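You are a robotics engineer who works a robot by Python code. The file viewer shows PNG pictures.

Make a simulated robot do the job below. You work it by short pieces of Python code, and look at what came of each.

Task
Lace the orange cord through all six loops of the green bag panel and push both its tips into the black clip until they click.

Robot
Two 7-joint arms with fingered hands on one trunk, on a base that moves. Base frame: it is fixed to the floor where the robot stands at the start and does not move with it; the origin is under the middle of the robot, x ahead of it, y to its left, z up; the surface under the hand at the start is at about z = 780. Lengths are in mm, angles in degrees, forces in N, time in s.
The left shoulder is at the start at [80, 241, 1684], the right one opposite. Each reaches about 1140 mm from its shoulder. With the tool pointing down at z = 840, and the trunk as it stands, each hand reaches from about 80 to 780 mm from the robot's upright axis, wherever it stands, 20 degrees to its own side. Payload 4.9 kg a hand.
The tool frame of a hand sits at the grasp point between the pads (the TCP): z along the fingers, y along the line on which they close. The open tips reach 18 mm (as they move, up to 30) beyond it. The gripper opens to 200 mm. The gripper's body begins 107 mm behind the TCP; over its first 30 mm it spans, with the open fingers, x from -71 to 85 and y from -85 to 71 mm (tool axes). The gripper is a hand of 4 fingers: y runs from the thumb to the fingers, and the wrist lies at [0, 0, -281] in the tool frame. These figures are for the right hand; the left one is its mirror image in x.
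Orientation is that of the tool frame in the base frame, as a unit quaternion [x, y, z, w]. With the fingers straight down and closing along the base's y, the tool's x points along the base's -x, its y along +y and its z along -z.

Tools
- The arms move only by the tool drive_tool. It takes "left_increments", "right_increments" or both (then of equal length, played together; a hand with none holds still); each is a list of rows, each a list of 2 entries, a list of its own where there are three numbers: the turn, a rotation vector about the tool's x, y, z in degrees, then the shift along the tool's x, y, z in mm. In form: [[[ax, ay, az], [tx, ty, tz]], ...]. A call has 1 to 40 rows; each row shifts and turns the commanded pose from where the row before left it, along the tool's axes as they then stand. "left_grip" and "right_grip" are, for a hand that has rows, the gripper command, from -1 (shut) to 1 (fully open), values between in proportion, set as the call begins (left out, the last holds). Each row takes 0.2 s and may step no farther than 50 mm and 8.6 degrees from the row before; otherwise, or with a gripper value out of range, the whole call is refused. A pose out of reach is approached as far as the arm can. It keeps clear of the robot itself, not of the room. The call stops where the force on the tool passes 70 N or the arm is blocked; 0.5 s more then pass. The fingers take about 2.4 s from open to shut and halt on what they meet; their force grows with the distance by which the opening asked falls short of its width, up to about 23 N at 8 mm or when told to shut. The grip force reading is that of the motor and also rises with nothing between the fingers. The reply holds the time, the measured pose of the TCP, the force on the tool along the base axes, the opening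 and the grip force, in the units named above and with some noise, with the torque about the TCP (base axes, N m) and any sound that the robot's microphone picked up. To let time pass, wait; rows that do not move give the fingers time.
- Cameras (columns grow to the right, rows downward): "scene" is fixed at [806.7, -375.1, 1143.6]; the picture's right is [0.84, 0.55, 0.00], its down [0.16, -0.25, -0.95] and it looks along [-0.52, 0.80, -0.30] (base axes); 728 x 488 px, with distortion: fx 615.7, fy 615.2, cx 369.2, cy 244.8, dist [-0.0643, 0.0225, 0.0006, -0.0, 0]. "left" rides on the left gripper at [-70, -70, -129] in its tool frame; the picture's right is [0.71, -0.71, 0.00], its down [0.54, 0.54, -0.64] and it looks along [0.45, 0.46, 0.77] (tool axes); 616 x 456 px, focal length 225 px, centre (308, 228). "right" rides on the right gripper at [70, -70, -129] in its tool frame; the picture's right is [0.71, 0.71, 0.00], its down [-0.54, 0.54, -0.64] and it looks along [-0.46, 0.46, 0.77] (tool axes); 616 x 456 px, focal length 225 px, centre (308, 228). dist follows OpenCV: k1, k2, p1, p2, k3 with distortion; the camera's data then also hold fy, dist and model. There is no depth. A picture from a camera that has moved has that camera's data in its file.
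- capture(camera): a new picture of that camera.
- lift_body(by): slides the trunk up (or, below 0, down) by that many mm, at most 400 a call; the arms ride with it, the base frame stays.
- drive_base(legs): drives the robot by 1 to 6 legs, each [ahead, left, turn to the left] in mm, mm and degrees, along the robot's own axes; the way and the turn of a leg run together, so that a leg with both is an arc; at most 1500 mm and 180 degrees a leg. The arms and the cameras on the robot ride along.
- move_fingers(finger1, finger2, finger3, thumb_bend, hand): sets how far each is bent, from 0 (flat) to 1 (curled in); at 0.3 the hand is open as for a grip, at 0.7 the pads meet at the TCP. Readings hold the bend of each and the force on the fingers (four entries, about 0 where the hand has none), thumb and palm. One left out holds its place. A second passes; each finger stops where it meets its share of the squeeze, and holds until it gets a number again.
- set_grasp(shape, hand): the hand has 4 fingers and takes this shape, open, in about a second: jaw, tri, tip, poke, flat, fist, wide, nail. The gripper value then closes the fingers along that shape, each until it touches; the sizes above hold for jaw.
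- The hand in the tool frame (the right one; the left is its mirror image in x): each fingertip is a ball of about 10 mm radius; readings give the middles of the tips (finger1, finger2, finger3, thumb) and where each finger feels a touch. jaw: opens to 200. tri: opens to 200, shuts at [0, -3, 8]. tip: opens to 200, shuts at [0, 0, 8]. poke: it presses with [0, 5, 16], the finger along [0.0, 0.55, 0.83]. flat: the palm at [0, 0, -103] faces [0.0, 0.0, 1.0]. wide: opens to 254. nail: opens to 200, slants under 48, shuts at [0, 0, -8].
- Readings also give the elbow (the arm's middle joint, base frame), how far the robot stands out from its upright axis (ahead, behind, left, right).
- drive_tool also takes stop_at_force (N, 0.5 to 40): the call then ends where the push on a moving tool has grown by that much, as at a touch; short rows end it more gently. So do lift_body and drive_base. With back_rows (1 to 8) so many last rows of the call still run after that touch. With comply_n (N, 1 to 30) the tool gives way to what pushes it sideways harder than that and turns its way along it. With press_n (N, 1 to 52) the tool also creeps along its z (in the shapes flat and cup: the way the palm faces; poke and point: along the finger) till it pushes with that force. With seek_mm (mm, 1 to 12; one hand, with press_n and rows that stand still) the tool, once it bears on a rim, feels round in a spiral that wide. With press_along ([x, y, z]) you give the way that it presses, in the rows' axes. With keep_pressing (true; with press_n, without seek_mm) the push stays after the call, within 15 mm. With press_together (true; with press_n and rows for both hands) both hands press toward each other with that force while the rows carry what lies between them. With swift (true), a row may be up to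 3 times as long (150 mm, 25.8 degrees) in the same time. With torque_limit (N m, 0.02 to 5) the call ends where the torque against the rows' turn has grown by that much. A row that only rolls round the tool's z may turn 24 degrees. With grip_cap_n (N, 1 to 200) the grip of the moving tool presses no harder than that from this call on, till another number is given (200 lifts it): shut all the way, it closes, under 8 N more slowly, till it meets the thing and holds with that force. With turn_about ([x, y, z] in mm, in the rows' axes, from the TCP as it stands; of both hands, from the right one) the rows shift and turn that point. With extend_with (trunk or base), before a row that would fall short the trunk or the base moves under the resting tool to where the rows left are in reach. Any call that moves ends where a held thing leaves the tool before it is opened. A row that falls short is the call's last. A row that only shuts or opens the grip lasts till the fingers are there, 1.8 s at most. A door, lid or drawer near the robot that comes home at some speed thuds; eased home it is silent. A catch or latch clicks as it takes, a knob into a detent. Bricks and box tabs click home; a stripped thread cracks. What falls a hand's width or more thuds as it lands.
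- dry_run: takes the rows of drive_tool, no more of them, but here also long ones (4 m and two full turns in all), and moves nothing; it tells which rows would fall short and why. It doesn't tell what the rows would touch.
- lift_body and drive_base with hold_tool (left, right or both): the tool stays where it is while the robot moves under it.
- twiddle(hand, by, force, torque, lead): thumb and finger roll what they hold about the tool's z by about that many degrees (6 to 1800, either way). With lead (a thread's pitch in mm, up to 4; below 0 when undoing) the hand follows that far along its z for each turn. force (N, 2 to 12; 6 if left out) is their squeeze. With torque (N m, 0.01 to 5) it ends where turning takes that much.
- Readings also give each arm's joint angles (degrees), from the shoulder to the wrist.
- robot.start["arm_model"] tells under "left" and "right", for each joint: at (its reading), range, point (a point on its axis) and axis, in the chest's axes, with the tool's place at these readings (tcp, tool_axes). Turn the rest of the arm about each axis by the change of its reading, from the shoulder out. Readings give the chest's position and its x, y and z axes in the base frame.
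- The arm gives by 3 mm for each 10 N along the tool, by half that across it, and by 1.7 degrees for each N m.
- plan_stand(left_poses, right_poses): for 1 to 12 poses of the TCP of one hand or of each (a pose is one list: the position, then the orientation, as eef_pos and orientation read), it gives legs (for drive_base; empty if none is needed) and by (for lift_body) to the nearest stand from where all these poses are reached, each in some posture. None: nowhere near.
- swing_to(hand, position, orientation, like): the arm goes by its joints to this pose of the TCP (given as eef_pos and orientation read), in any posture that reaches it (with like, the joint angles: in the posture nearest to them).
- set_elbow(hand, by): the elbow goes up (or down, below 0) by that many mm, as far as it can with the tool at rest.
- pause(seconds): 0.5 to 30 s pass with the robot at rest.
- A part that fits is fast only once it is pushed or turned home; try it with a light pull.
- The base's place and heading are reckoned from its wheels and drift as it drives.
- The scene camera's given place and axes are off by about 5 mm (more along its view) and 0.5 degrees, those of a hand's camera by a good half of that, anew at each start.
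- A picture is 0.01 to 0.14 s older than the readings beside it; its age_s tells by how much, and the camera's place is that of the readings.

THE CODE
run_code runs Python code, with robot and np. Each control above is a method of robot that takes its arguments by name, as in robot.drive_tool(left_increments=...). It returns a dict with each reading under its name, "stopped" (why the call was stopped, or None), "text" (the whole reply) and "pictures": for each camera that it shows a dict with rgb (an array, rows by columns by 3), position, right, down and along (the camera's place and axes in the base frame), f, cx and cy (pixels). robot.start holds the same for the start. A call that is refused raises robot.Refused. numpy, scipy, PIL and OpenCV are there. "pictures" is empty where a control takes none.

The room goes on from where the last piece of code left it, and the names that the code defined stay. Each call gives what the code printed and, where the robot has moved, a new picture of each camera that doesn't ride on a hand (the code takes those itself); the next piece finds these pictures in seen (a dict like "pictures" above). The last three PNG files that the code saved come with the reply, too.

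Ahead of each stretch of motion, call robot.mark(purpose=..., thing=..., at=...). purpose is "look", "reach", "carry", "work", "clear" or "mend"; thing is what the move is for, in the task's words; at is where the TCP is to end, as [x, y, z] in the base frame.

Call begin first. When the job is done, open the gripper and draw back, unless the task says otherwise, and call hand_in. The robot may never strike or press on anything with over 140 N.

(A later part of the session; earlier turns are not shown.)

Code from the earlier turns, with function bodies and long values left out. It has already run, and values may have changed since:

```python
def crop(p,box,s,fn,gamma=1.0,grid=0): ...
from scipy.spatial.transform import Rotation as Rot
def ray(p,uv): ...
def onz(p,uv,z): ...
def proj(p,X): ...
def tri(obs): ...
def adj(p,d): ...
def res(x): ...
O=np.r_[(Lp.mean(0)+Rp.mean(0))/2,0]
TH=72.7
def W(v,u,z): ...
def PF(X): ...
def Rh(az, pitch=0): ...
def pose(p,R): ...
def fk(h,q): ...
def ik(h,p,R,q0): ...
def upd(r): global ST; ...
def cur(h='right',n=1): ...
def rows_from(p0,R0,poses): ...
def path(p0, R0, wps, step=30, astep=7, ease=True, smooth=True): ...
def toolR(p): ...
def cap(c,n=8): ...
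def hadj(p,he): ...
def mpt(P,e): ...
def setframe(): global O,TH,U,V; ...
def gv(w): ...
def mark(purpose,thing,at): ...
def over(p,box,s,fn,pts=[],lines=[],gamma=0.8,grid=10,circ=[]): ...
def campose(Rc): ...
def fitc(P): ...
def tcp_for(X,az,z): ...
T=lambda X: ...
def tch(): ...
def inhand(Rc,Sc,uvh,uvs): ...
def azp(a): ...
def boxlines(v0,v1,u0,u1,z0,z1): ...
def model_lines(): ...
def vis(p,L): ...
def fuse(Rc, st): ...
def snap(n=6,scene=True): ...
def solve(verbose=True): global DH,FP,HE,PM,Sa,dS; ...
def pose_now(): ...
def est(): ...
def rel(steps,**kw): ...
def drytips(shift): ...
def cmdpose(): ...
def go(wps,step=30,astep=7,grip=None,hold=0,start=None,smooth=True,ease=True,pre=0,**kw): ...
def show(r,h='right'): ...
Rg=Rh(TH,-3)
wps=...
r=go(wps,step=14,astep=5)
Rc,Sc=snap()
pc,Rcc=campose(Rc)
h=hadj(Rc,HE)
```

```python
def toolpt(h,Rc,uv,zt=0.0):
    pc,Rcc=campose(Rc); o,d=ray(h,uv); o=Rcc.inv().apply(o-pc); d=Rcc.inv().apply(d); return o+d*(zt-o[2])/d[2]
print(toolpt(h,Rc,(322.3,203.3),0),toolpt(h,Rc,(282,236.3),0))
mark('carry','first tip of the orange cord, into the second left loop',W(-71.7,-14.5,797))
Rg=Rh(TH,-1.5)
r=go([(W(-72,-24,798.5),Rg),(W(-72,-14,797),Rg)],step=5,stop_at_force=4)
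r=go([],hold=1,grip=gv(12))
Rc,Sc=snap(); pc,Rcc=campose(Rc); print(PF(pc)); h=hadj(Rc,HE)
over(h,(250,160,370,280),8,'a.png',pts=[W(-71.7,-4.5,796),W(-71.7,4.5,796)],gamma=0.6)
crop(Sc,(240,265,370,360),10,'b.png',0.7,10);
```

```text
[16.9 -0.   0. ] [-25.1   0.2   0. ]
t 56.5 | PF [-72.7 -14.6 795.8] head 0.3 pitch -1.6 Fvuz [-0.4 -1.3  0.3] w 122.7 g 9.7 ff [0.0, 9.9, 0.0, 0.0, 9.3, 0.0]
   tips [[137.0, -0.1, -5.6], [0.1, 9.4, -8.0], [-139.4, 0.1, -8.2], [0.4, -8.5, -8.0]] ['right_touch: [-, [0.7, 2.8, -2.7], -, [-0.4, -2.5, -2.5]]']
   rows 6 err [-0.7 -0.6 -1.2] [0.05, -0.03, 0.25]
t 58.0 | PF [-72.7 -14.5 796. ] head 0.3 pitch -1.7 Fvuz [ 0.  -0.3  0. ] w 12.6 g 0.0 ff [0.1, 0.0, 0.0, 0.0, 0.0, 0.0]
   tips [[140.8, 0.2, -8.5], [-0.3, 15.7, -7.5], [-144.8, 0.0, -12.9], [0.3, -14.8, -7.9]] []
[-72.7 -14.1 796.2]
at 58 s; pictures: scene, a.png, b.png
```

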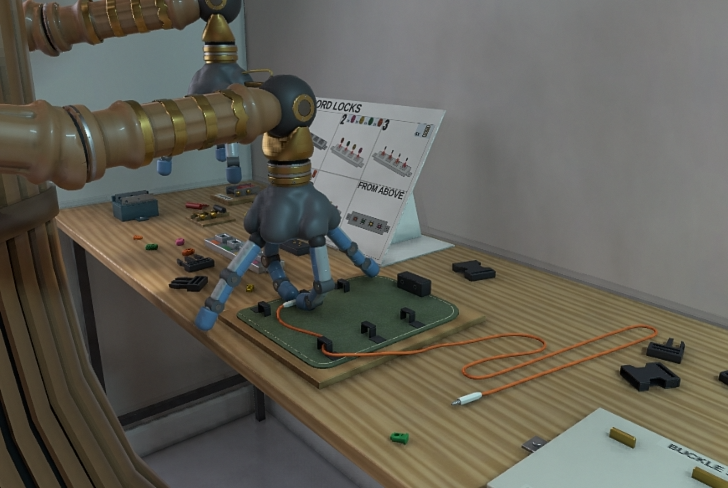

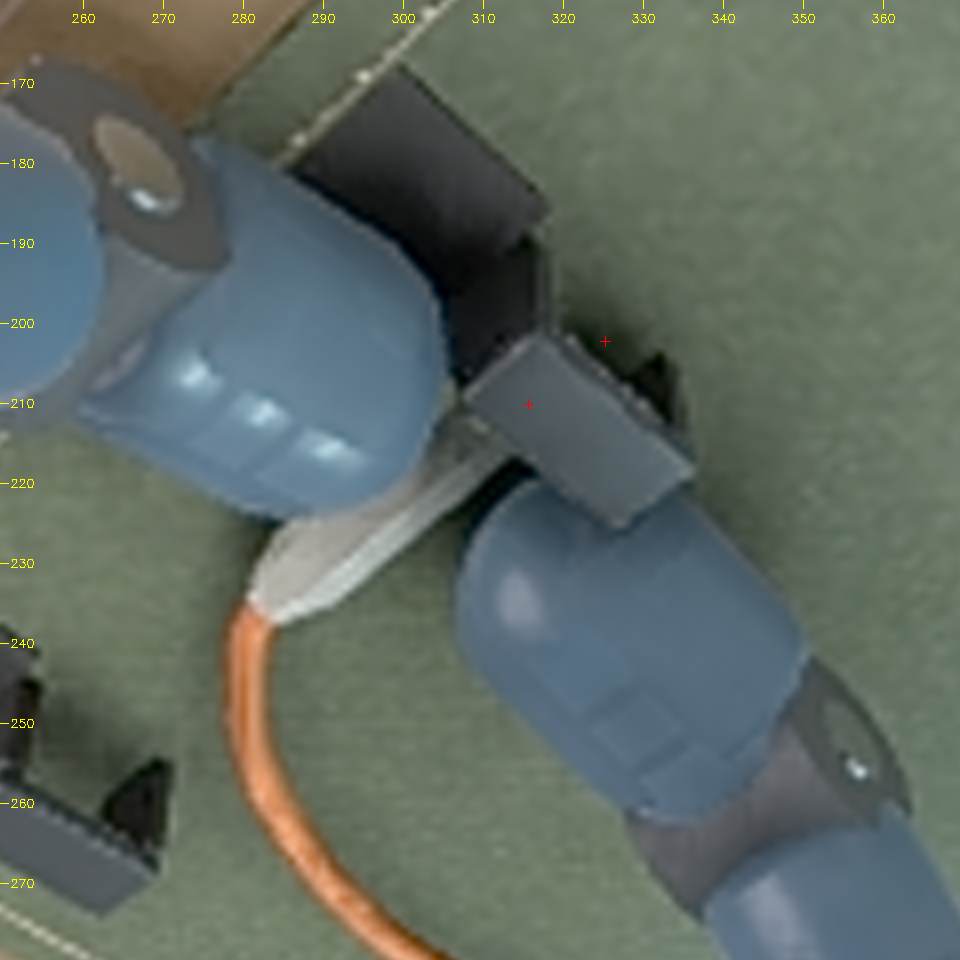

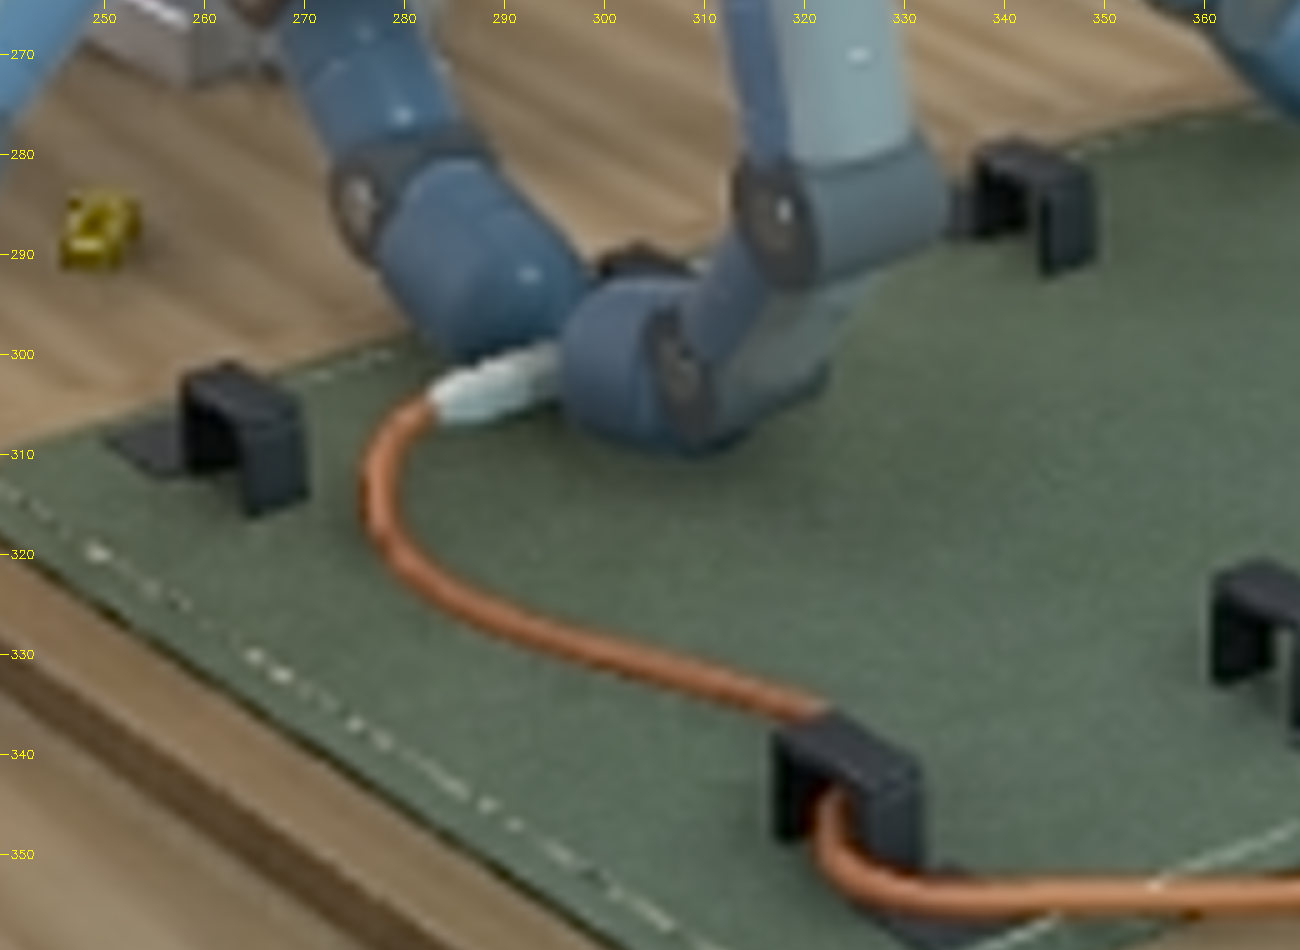

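```python
print(PF(onz(h,(282.5,236.3),795.6)),PF(onz(h,(280,245),795)))
def idle():
    r=upd(robot.move_fingers(finger1=0,finger3=0,hand='right')); show(r); tch(); return r
def shut(cap=10,rows=1):
    r=upd(robot.drive_tool(right_increments=[[[0,0,0],[0,0,0]]]*rows,right_grip=-1,grip_cap_n=cap)); r2=upd(robot.move_fingers(finger1=0,finger3=0,hand='right')); show(r); print('   tips',r['right_fingertips']); show(r2); tch()
mark('reach','orange cord, just behind its first tip',W(-71,-44.5,795.3))
r=go([(W(-71.8,-30,797.5),Rg),(W(-70.7,-44.5,795.6),Rg)],step=10)
shut(10)
Rc,Sc=snap(); pc,Rcc=campose(Rc); print(PF(pc)); h=hadj(Rc,HE)
over(h,(260,150,380,270),8,'a.png',pts=[W(-71.7,-4.5,796),W(-71.7,4.5,796)],gamma=0.6)
crop(Sc,(240,265,370,360),10,'b.png',0.7,10);
```

```text
[-72.2 -38.9 795.6] [-67.3 -47.5 795. ]
t 59.5 | PF [-70.5 -44.9 795.7] head -0.1 pitch -1.4 Fvuz [0.3 0.3 0.3] w 12.6 g 0.0 ff [0.0, 0.1, 0.0, 0.0, 0.1, 0.1]
   tips [[143.0, 0.6, -10.5], [-0.3, 15.7, -7.5], [-146.6, 0.3, -13.3], [0.3, -14.8, -7.9]] []
   rows 5 err [ 0.2 -0.4  0.1] [-0.11, -0.0, -0.07]
t 60.6 | PF [-70.8 -44.7 798.4] head -0.2 pitch -1.5 Fvuz [-0.2  0.   1.7] w 0.0 g 6.0 ff [0.0, 1.7, 0.0, 0.0, 4.0, 0.1]
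   tips [[145.6, -0.4, -13.0], [0.3, 9.2, -5.5], [-146.6, 0.3, -13.3], [0.1, -5.9, -4.3]]
t 61.5 | PF [-70.4 -44.2 796.9] head -0.2 pitch -1.2 Fvuz [-0.5 -0.6  3.9] w 132.3 g 2.0 ff [0.0, 0.9, 0.0, 0.0, 2.9, 0.0]
   tips [[146.8, 0.1, -14.6], [-0.4, 9.2, -6.3], [-148.3, -0.1, -14.6], [-0.3, -6.4, -5.7]] ['right_touch: [-, [-4.8, 2.3, 2.5], -, [-4.9, -0.5, 3.4]]']
[-70.1 -45.  796.9]
at 62 s; pictures: scene, a.png, b.png
```

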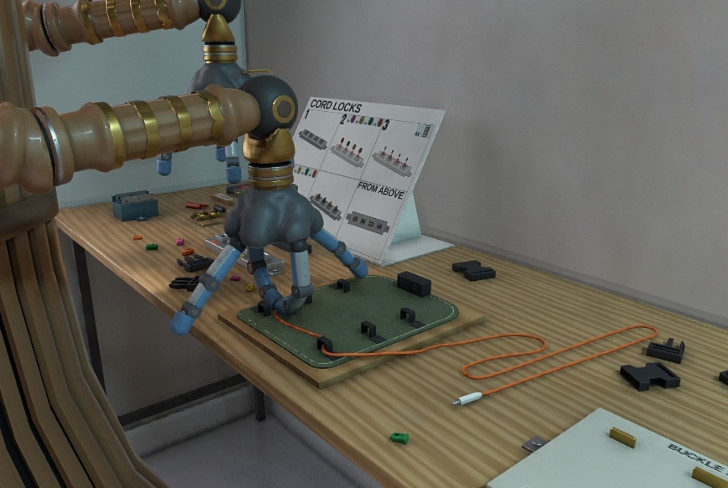

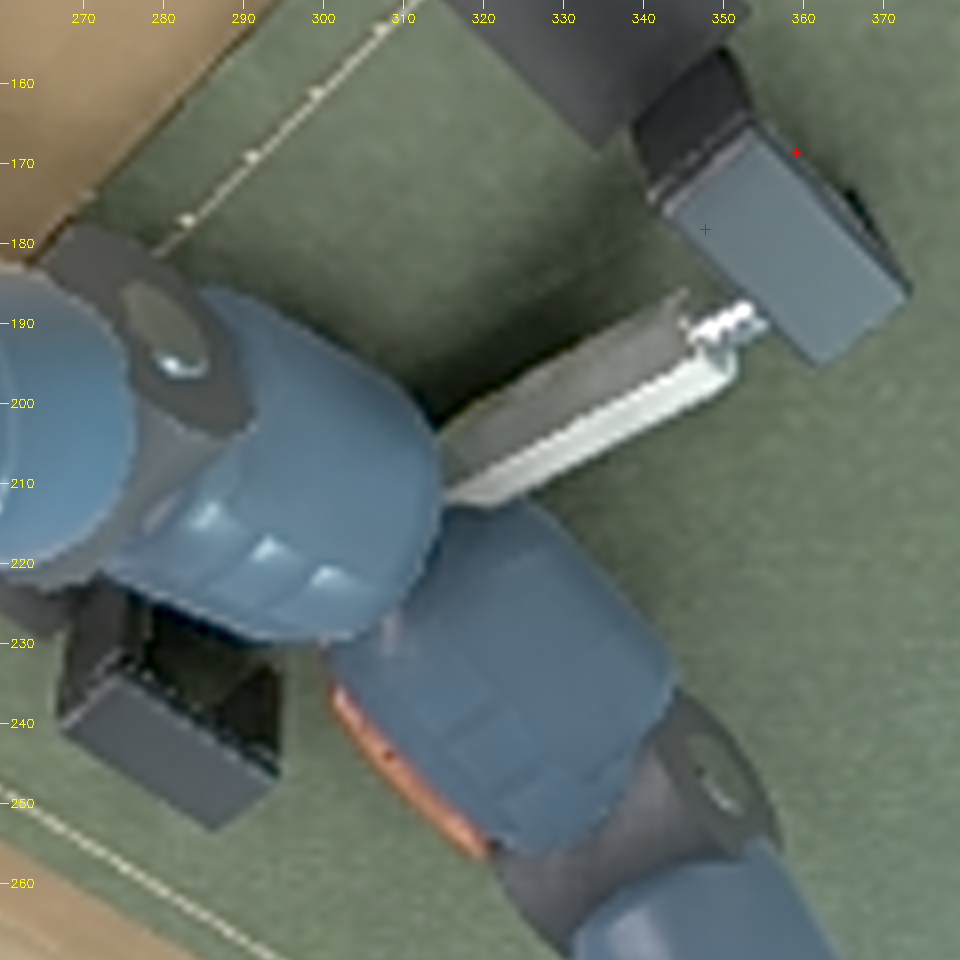

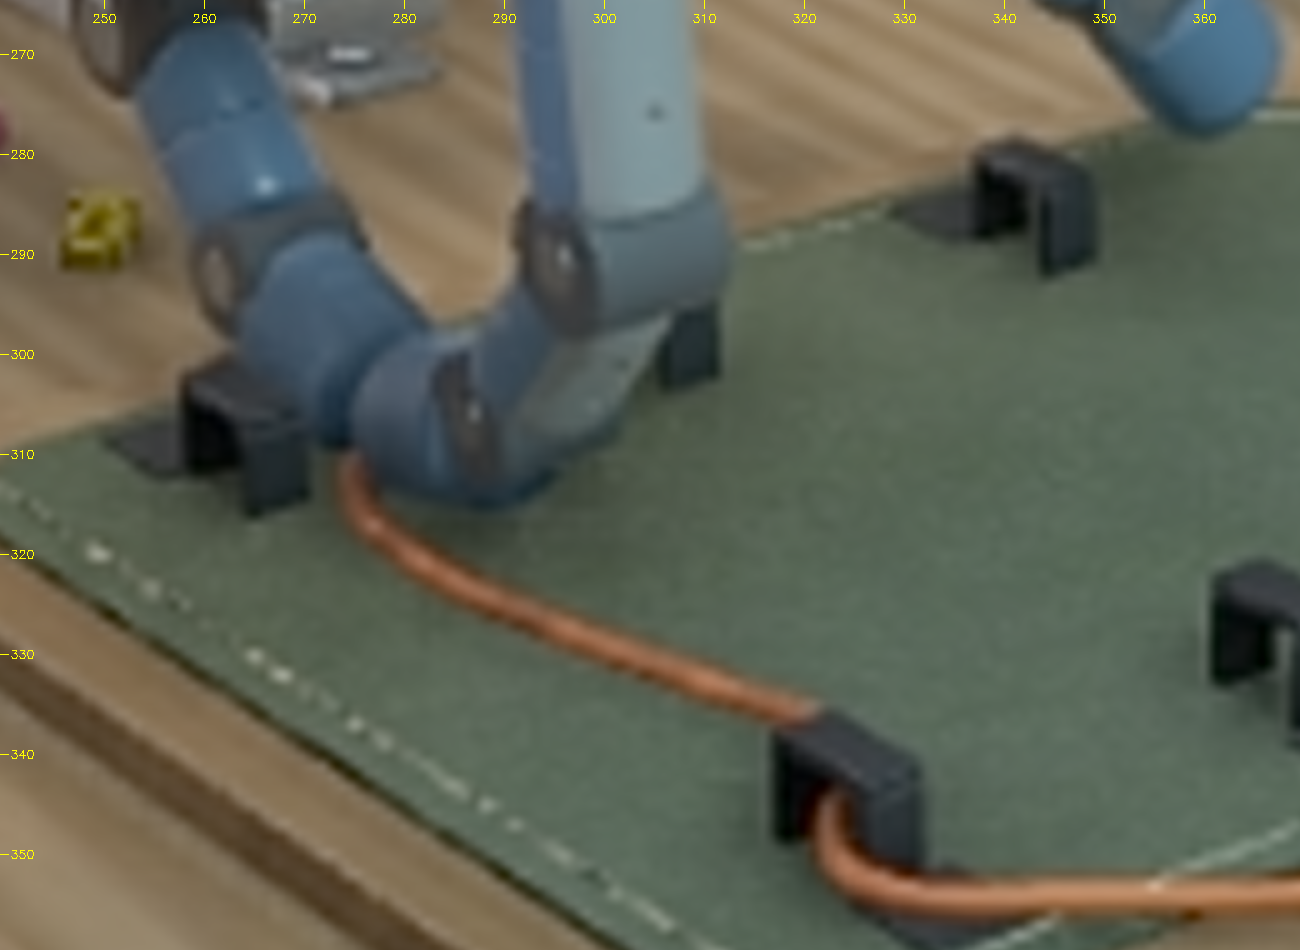

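```python
mark('work','first tip of the orange cord, through the second left loop',W(-71.7,-14,798.5))
r=go([(W(-71.5,-44,798.8),Rh(TH,-0.5))],step=4)
Rc,Sc=snap(); pc,Rcc=campose(Rc); print(PF(pc)); h=hadj(Rc,HE)
over(h,(260,150,380,270),8,'a.png',pts=[W(-71.7,-4.5,796),W(-71.7,4.5,796)],gamma=0.6)
crop(Sc,(240,265,370,360),10,'b.png',0.7,10);
```

```text
t 62.1 | PF [-71.3 -42.8 798.7] head -0.2 pitch -0.3 Fvuz [0.8 0.2 0.1] w 132.3 g 0.1 ff [0.0, 0.0, 0.0, 0.0, 0.4, 0.1]
   tips [[146.8, 0.1, -14.6], [-0.4, 9.2, -6.3], [-148.7, -0.8, -15.7], [-0.3, -6.4, -5.7]] ['right_touch: [-, -, -, [2.9, 0.0, -2.9]]']
   rows 1 err [ 0.2  1.2 -0.1] [-0.13, 0.26, -0.23]
[-70.7 -43.3 799. ]
at 68 s; pictures: scene, a.png, b.png
```

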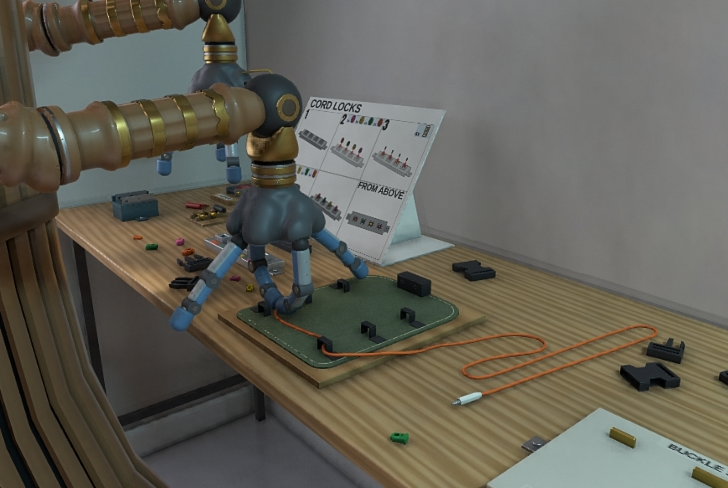

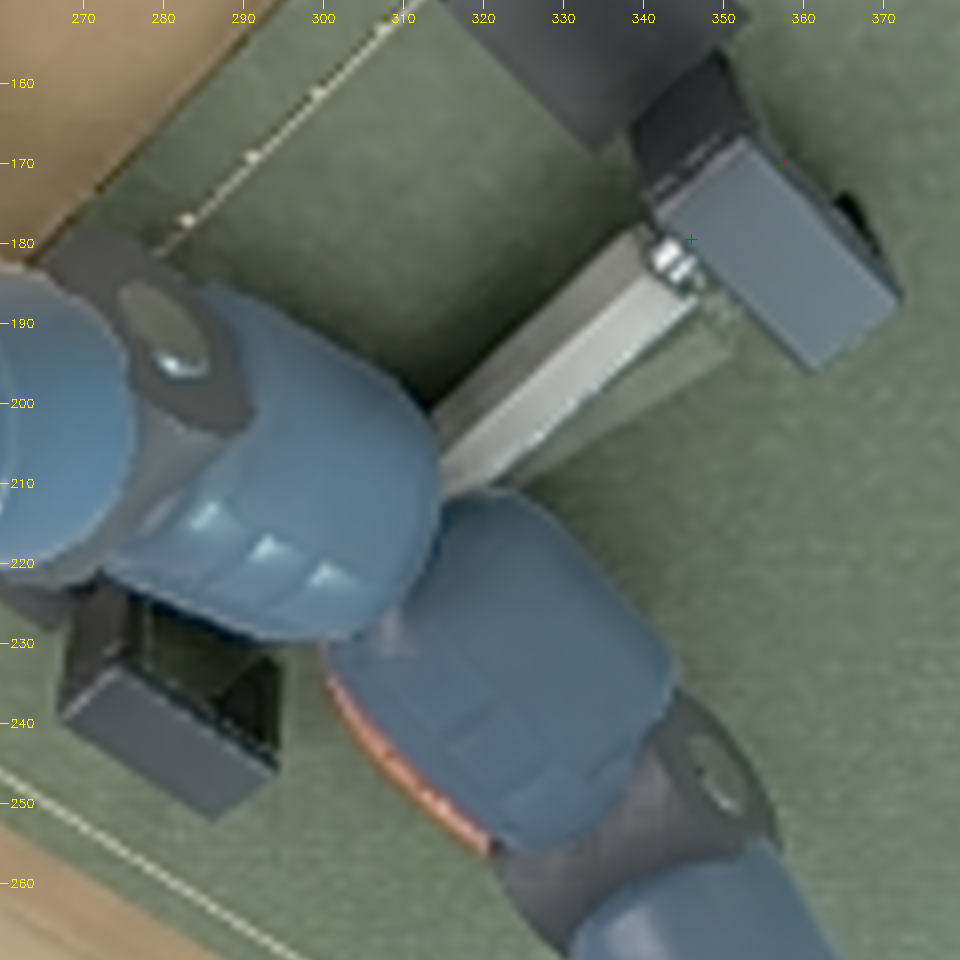

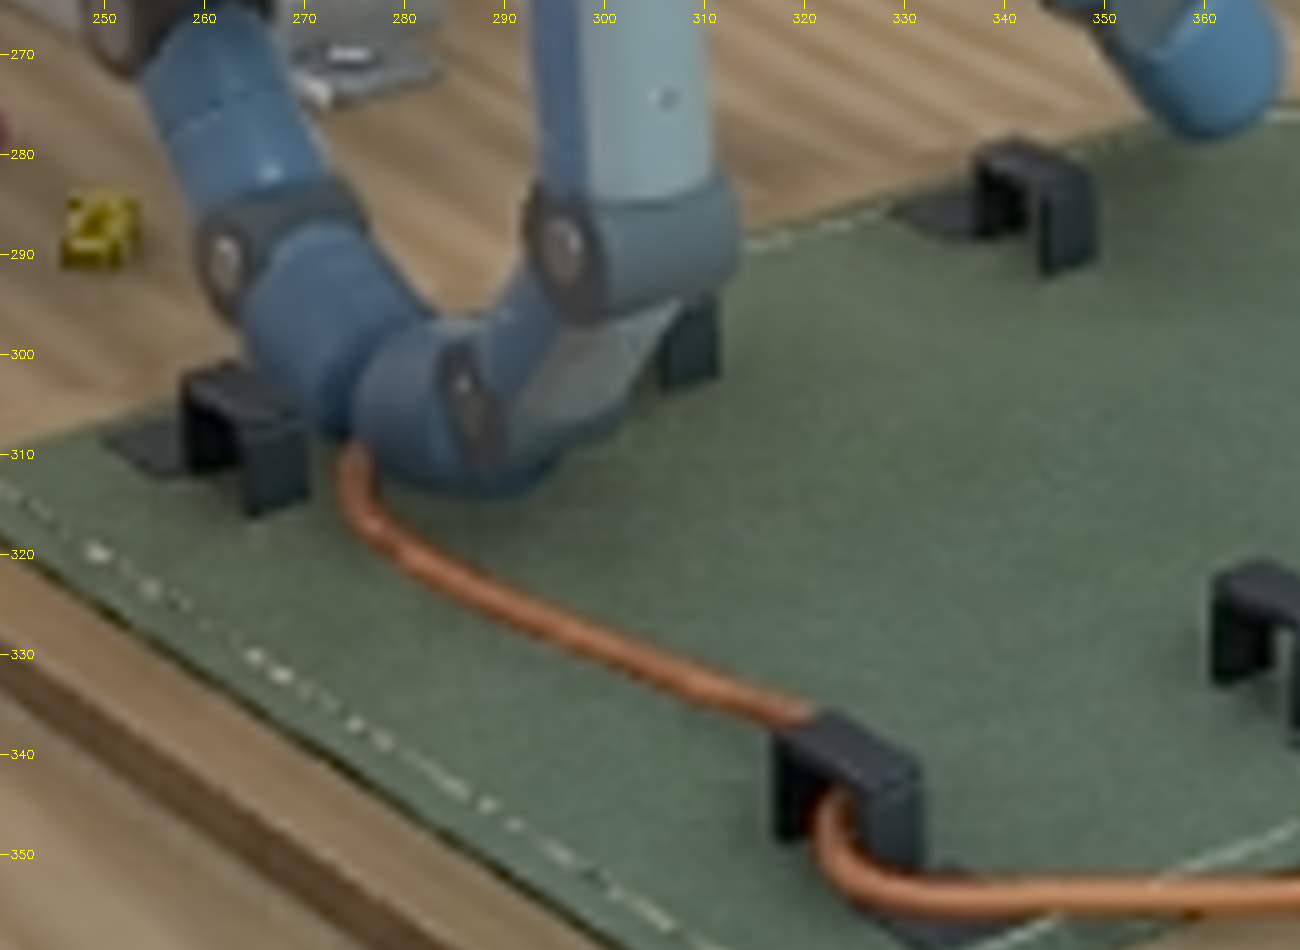

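```python
r=go([(W(-71.9,-14,798.3),Rh(TH,-0.5))],step=5,stop_at_force=3)
Rc,Sc=snap(2); pc,Rcc=campose(Rc); print(PF(pc)); h=hadj(Rc,HE)
over(h,(260,150,380,270),8,'a.png',pts=[W(-71.7,-4.5,796),W(-71.7,4.5,796)],gamma=0.6)
crop(Sc,(240,265,370,360),10,'b.png',0.7,10);
```

```text
t 75.0 | PF [-71.8 -13.3 798.7] head -0.2 pitch -0.5 Fvuz [ 0.5 -1.8 -0.1] w 132.3 g 1.5 ff [0.1, 1.4, 0.1, 0.1, 1.0, 0.1]
   tips [[146.8, 0.1, -14.6], [-0.4, 9.2, -6.3], [-148.7, -0.8, -15.7], [-0.3, -6.4, -5.7]] ['right_touch: [-, [6.0, 7.5, -2.5], -, [7.3, -6.9, -7.1]]']
   rows 8 err [0.1 0.7 0.4] [-0.05, -0.24, -0.16]
[-71.7 -14.2 798.7]
at 76 s; pictures: scene, a.png, b.png
```

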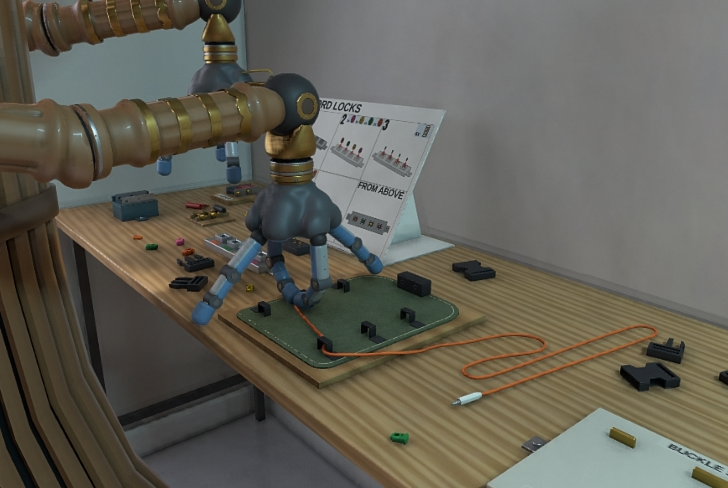

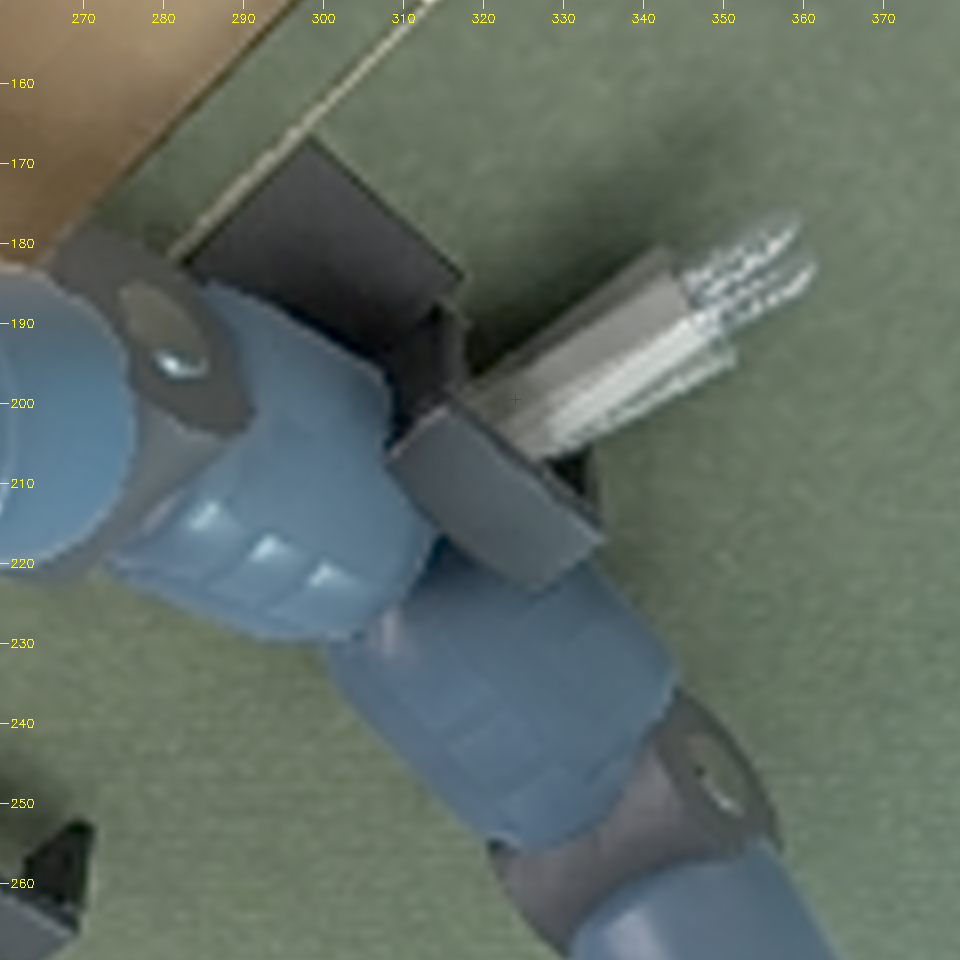

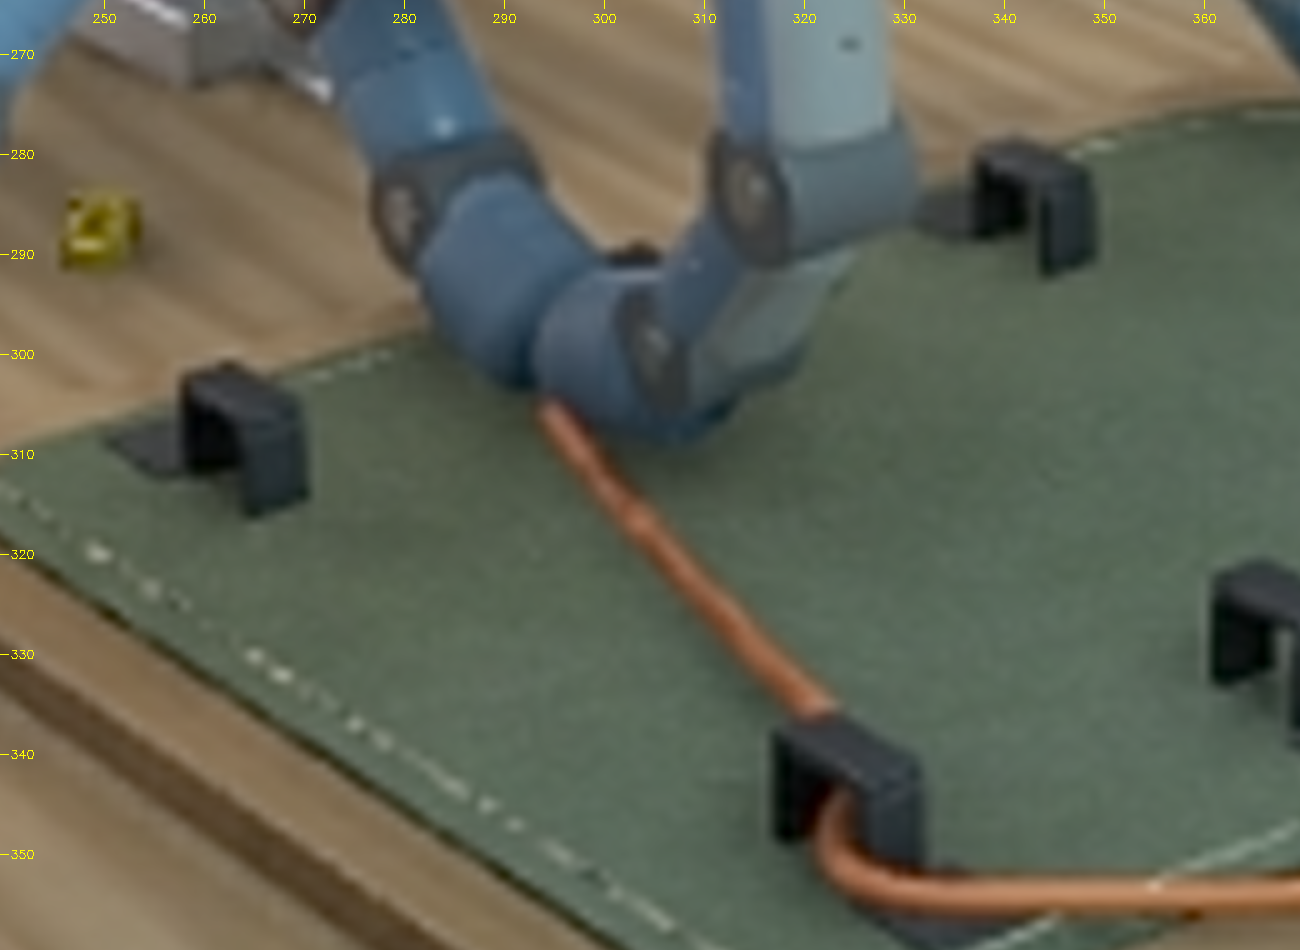

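```python
mark('reach','first tip of the orange cord, beyond the second left loop',W(-71.7,14.5,794.8))
R0_=Rh(TH,0)
r=go([(W(-71.7,-15,810),R0_),(W(-71.7,-1,814),R0_),(W(-71.7,13,811),R0_),(W(-71.7,15.5,802),R0_)],step=9,grip=gv(14),pre=2)
Rc,Sc=snap(2); pc,Rcc=campose(Rc); print(PF(pc)); h=hadj(Rc,HE)
over(h,(250,160,370,280),8,'a.png',pts=[W(-71.7,-4.5,796),W(-71.7,4.5,796),np.r_[pc[:2],796]],gamma=0.6)
crop(Sc,(240,265,370,360),10,'b.png',0.7,10);
```

```text
t 78.6 | PF [-72.5  15.2 801.7] head -0.2 pitch -0.0 Fvuz [ 0.1 -0.4  0.6] w 14.5 g 0.1 ff [0.1, 0.0, 0.0, 0.0, 0.0, 0.0]
   tips [[146.1, 0.1, -13.5], [-0.1, 16.5, -8.2], [-145.8, 0.4, -13.6], [-0.4, -16.8, -7.3]] []
   rows 9 err [-0.8 -0.3 -0.3] [0.0, 0.0, -0.23]
[-72.   14.8 802.2]
at 79 s; pictures: scene, a.png, b.png
```

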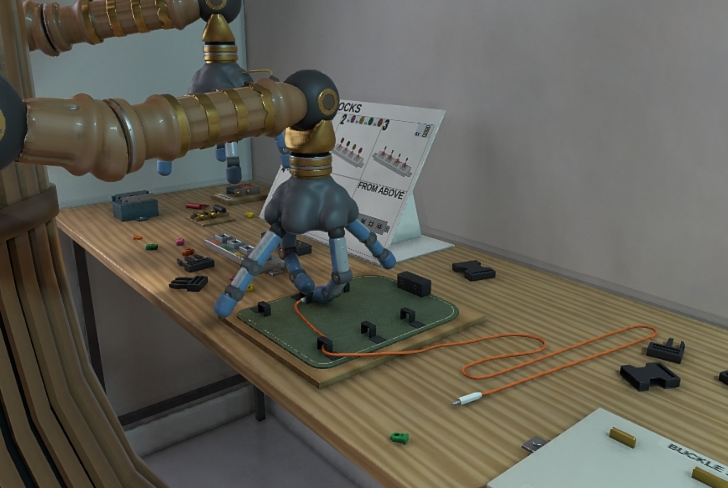

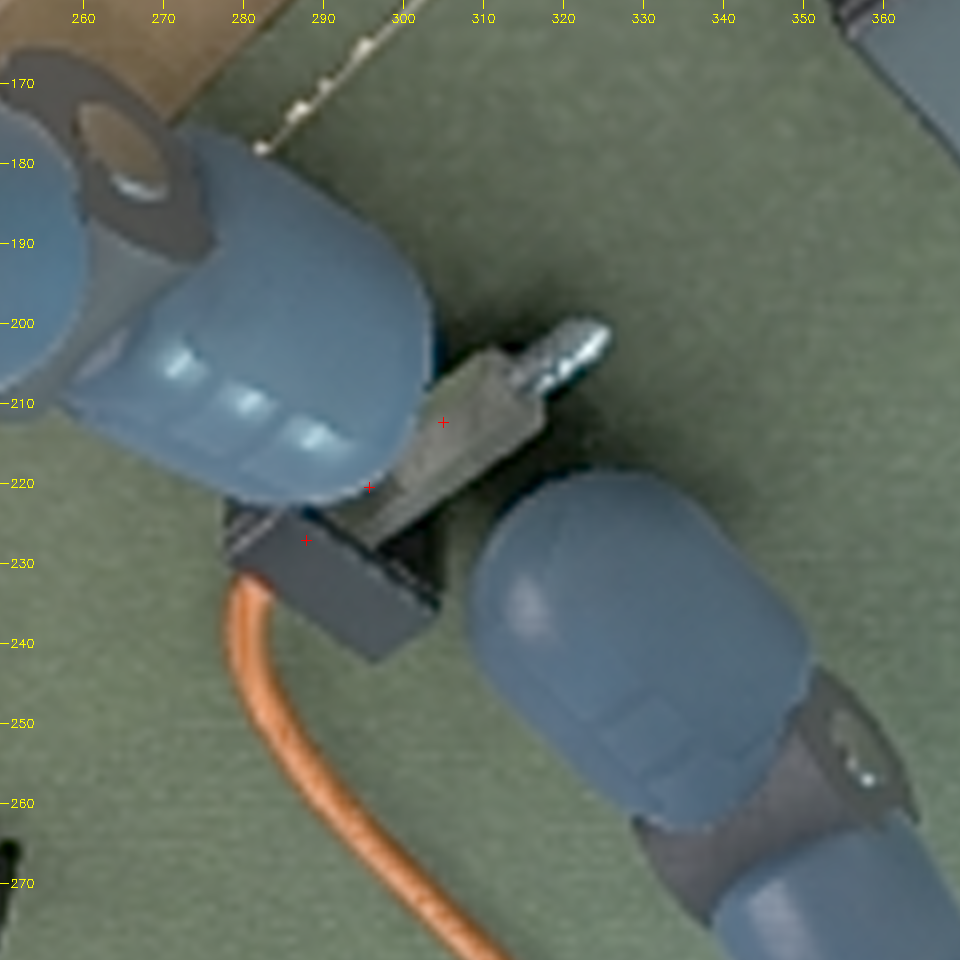

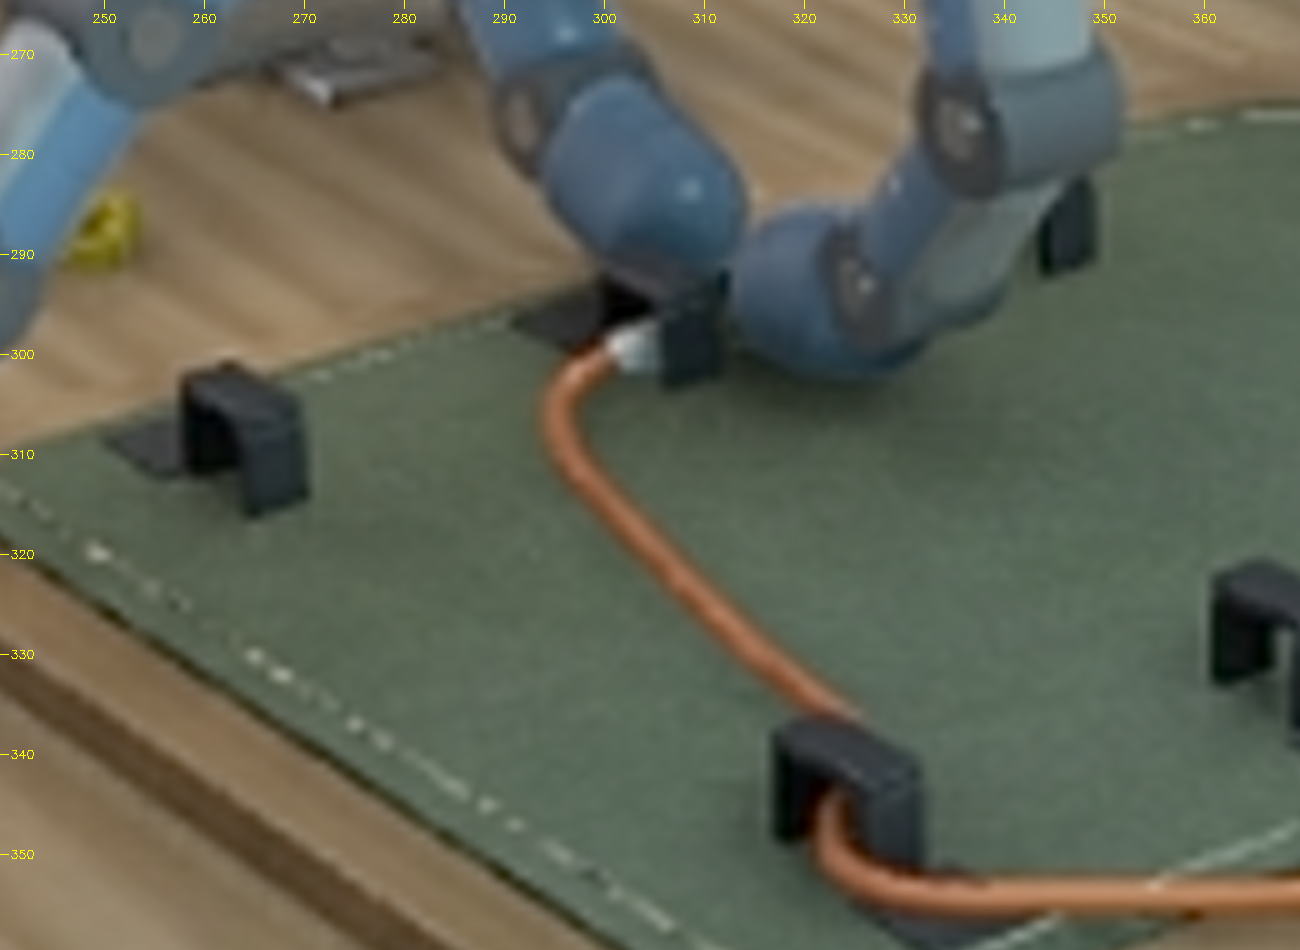

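```python
a=PF(onz(h,(325.7,200.7),795.6)); b=PF(onz(h,(314.5,208),795.6)); print(a,b)
r=go([(W(-69.8,14.3,794.7),Rh(TH-1,0))],step=4)
shut(16,2)
Rc,Sc=snap(2); pc,Rcc=campose(Rc); print(PF(pc)); h=hadj(Rc,HE)
over(h,(250,160,370,280),8,'a.png',pts=[W(-71.7,-4.5,796),W(-71.7,4.5,796),np.r_[pc[:2],796]],gamma=0.6);
```

```text
[-68.4  32.2 795.6] [-69.6  22.2 795.6]
t 79.5 | PF [-69.1  15.  794.3] head -0.7 pitch 0.1 Fvuz [-0.6 -0.5  0.8] w 14.5 g 0.1 ff [0.0, 0.5, 0.0, 0.0, 0.7, 0.0]
   tips [[146.1, 0.1, -13.5], [-0.1, 16.5, -8.2], [-145.8, 0.4, -13.6], [-0.4, -16.8, -7.3]] ['right_touch: [-, [-0.3, 17.2, 1.4], -, [-0.4, -16.3, 2.3]]']
   rows 3 err [ 0.7  0.7 -0.4] [-0.07, 0.09, 0.27]
t 80.4 | PF [-69.  15. 794.] head -0.7 pitch -0.0 Fvuz [-0.2  0.   1. ] w 4.6 g 5.8 ff [0.0, 2.5, 0.1, 0.1, 2.6, 0.0]
   tips [[143.9, -0.5, -11.8], [0.3, 9.9, -9.0], [-144.1, -0.4, -11.4], [-0.3, -10.2, -9.5]]
t 81.3 | PF [-69.1  15.  794.6] head -0.7 pitch 0.1 Fvuz [-0.4  0.5  1.9] w 131.7 g 4.7 ff [0.1, 4.2, 0.0, 0.0, 4.7, 0.1]
   tips [[145.5, 0.2, -13.9], [0.3, 9.9, -9.0], [-145.8, 0.0, -14.2], [-0.3, -10.2, -9.5]] ['right_touch: [-, [0.0, 3.8, -3.1], -, [-1.4, -3.2, -4.2]]']
[-68.   14.5 795.3]
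at 81 s; pictures: scene, a.png
```

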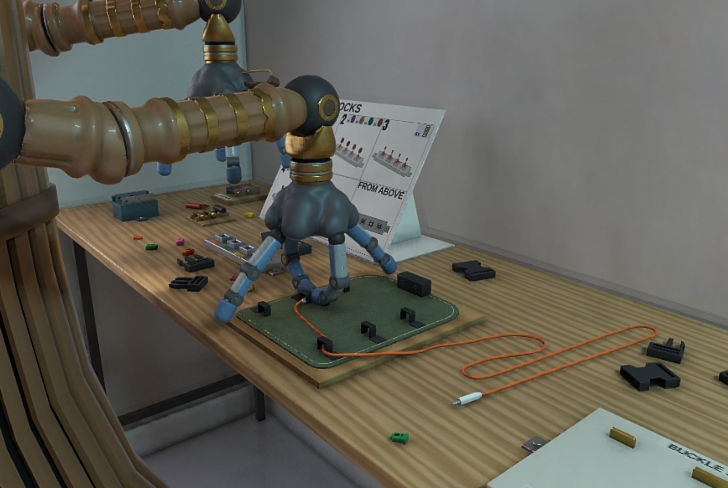

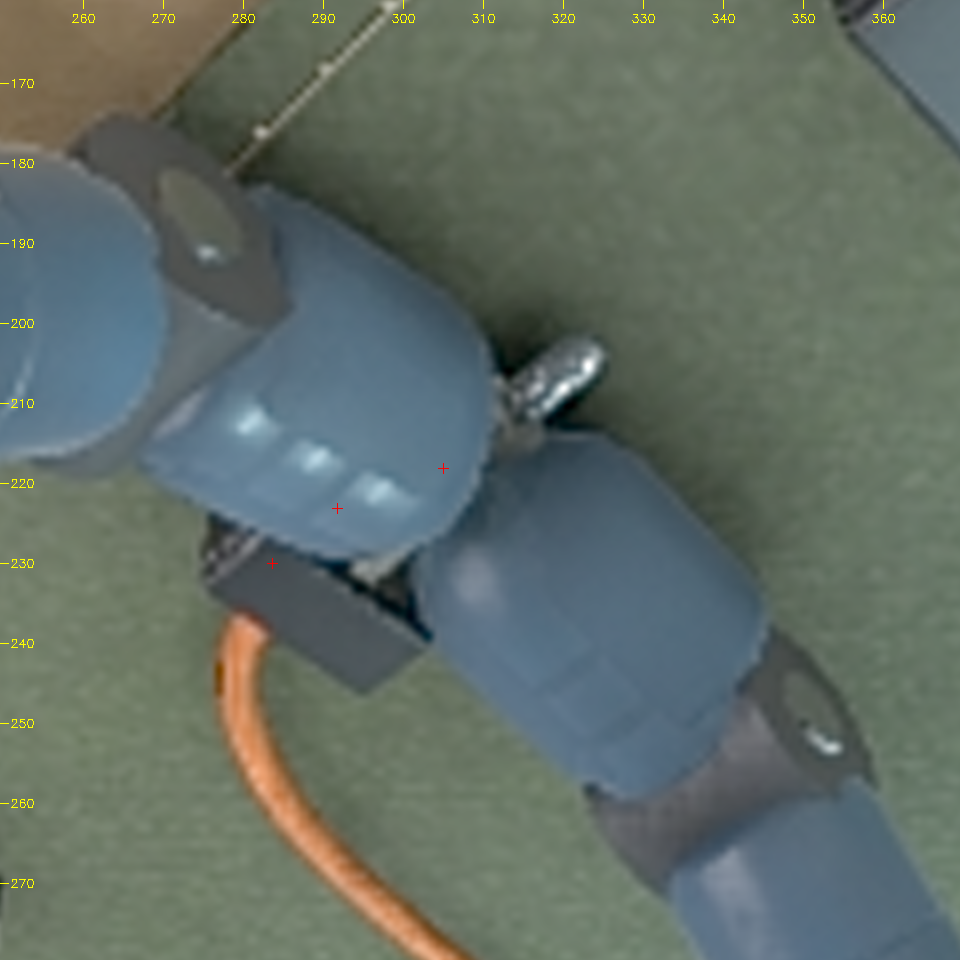

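```python
mark('carry','first tip of the orange cord, across to the third right loop',W(71.7,38,806))
p0,R0c,_=cmdpose()
rows=rows_from(p0,R0c,[(W(-69.8,17,795.5),Rh(TH-1)),(W(-69.5,24,797.5),Rh(TH-2)),(W(-68,32,803),Rh(TH-5))])
r=upd(robot.drive_tool(right_increments=rows,right_grip=-1,grip_cap_n=16)); r2=upd(robot.move_fingers(finger1=0,finger3=0,hand='right')); show(r); print(r['right_fingertips']); show(r2); tch()
Rc,Sc=snap(2); pc,Rcc=campose(Rc); print(PF(pc)); h=hadj(Rc,HE)
over(h,(250,160,370,280),8,'a.png',gamma=0.6);
```

```text
t 82.4 | PF [-68.   32.9 802.7] head -4.8 pitch 0.2 Fvuz [-1.2 -1.   0.6] w 0.1 g 11.8 ff [0.0, 8.8, 0.0, 0.1, 8.9, 0.1]
[[128.9, 0.5, -1.9], [0.2, 9.5, -8.2], [-128.3, 0.0, -1.2], [-0.1, -8.1, -8.2]]
t 83.3 | PF [-68.   32.9 802.8] head -4.8 pitch 0.2 Fvuz [ 0.1 -0.  -0.4] w 124.0 g 10.2 ff [0.0, 10.4, 0.1, 0.0, 10.1, 0.0]
   tips [[138.8, 0.0, -8.2], [0.2, 9.5, -8.2], [-138.9, 0.1, -9.1], [-0.1, -8.1, -8.2]] ['right_touch: [-, [0.4, 2.9, -0.5], -, [0.8, -1.8, -1.3]]']
[-67.4  32.7 802.5]
at 83 s; pictures: scene, a.png
```

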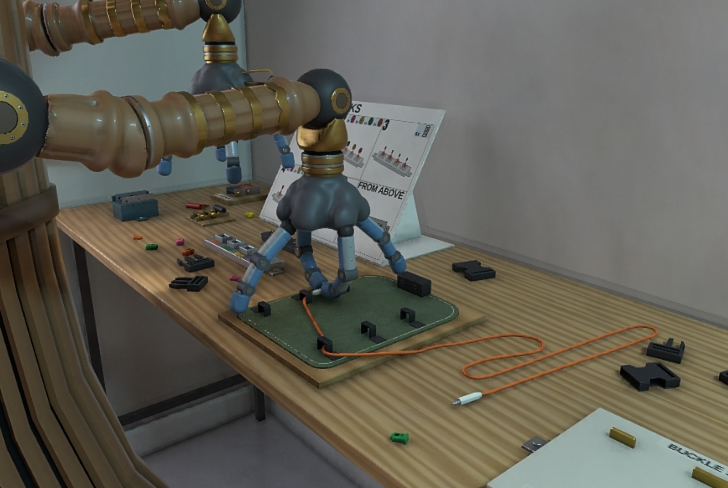

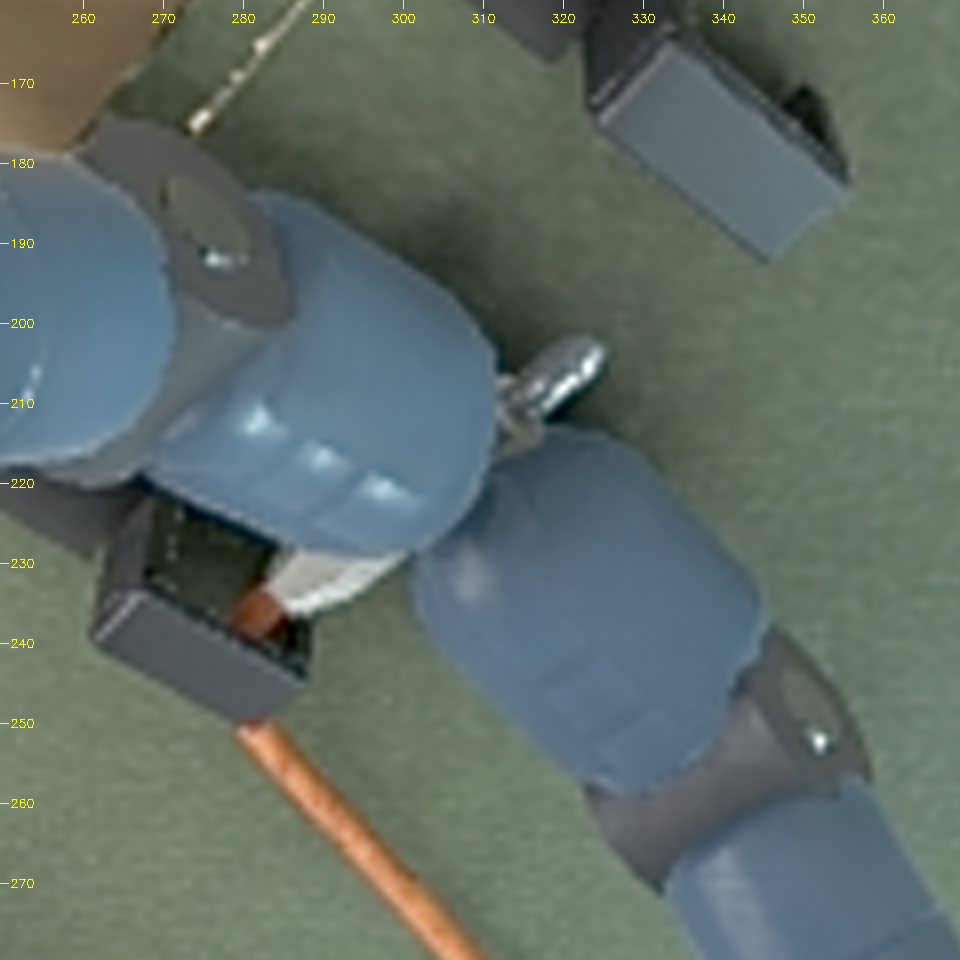

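```python
wps=[(W(-62,42,820),Rh(TH-10)),(W(-40,45,828),Rh(TH-22)),(W(20,44,828),Rh(TH-40))]
r=go(wps,step=12,astep=5)
Rc,Sc=snap(1); pc,Rcc=campose(Rc); h=hadj(Rc,HE)
over(h,(250,160,370,280),6,'a.png',gamma=0.6);
```

```text
t 86.1 | PF [ 19.   45.5 828.9] head -39.9 pitch 0.2 Fvuz [ 0.2  0.5 -0.7] w 125.6 g 11.0 ff [0.0, 10.8, 0.0, 0.1, 11.0, 0.1]
   tips [[140.3, -0.1, -10.7], [0.2, 9.5, -8.2], [-141.7, -0.2, -9.3], [-0.1, -8.1, -8.2]] ['right_touch: [-, [0.2, 3.1, -1.1], -, [-2.1, -1.6, -1.2]]']
   rows 11 err [-1.   1.5  0.9] [-0.25, 0.05, 0.11]
at 86 s; pictures: scene, a.png
```

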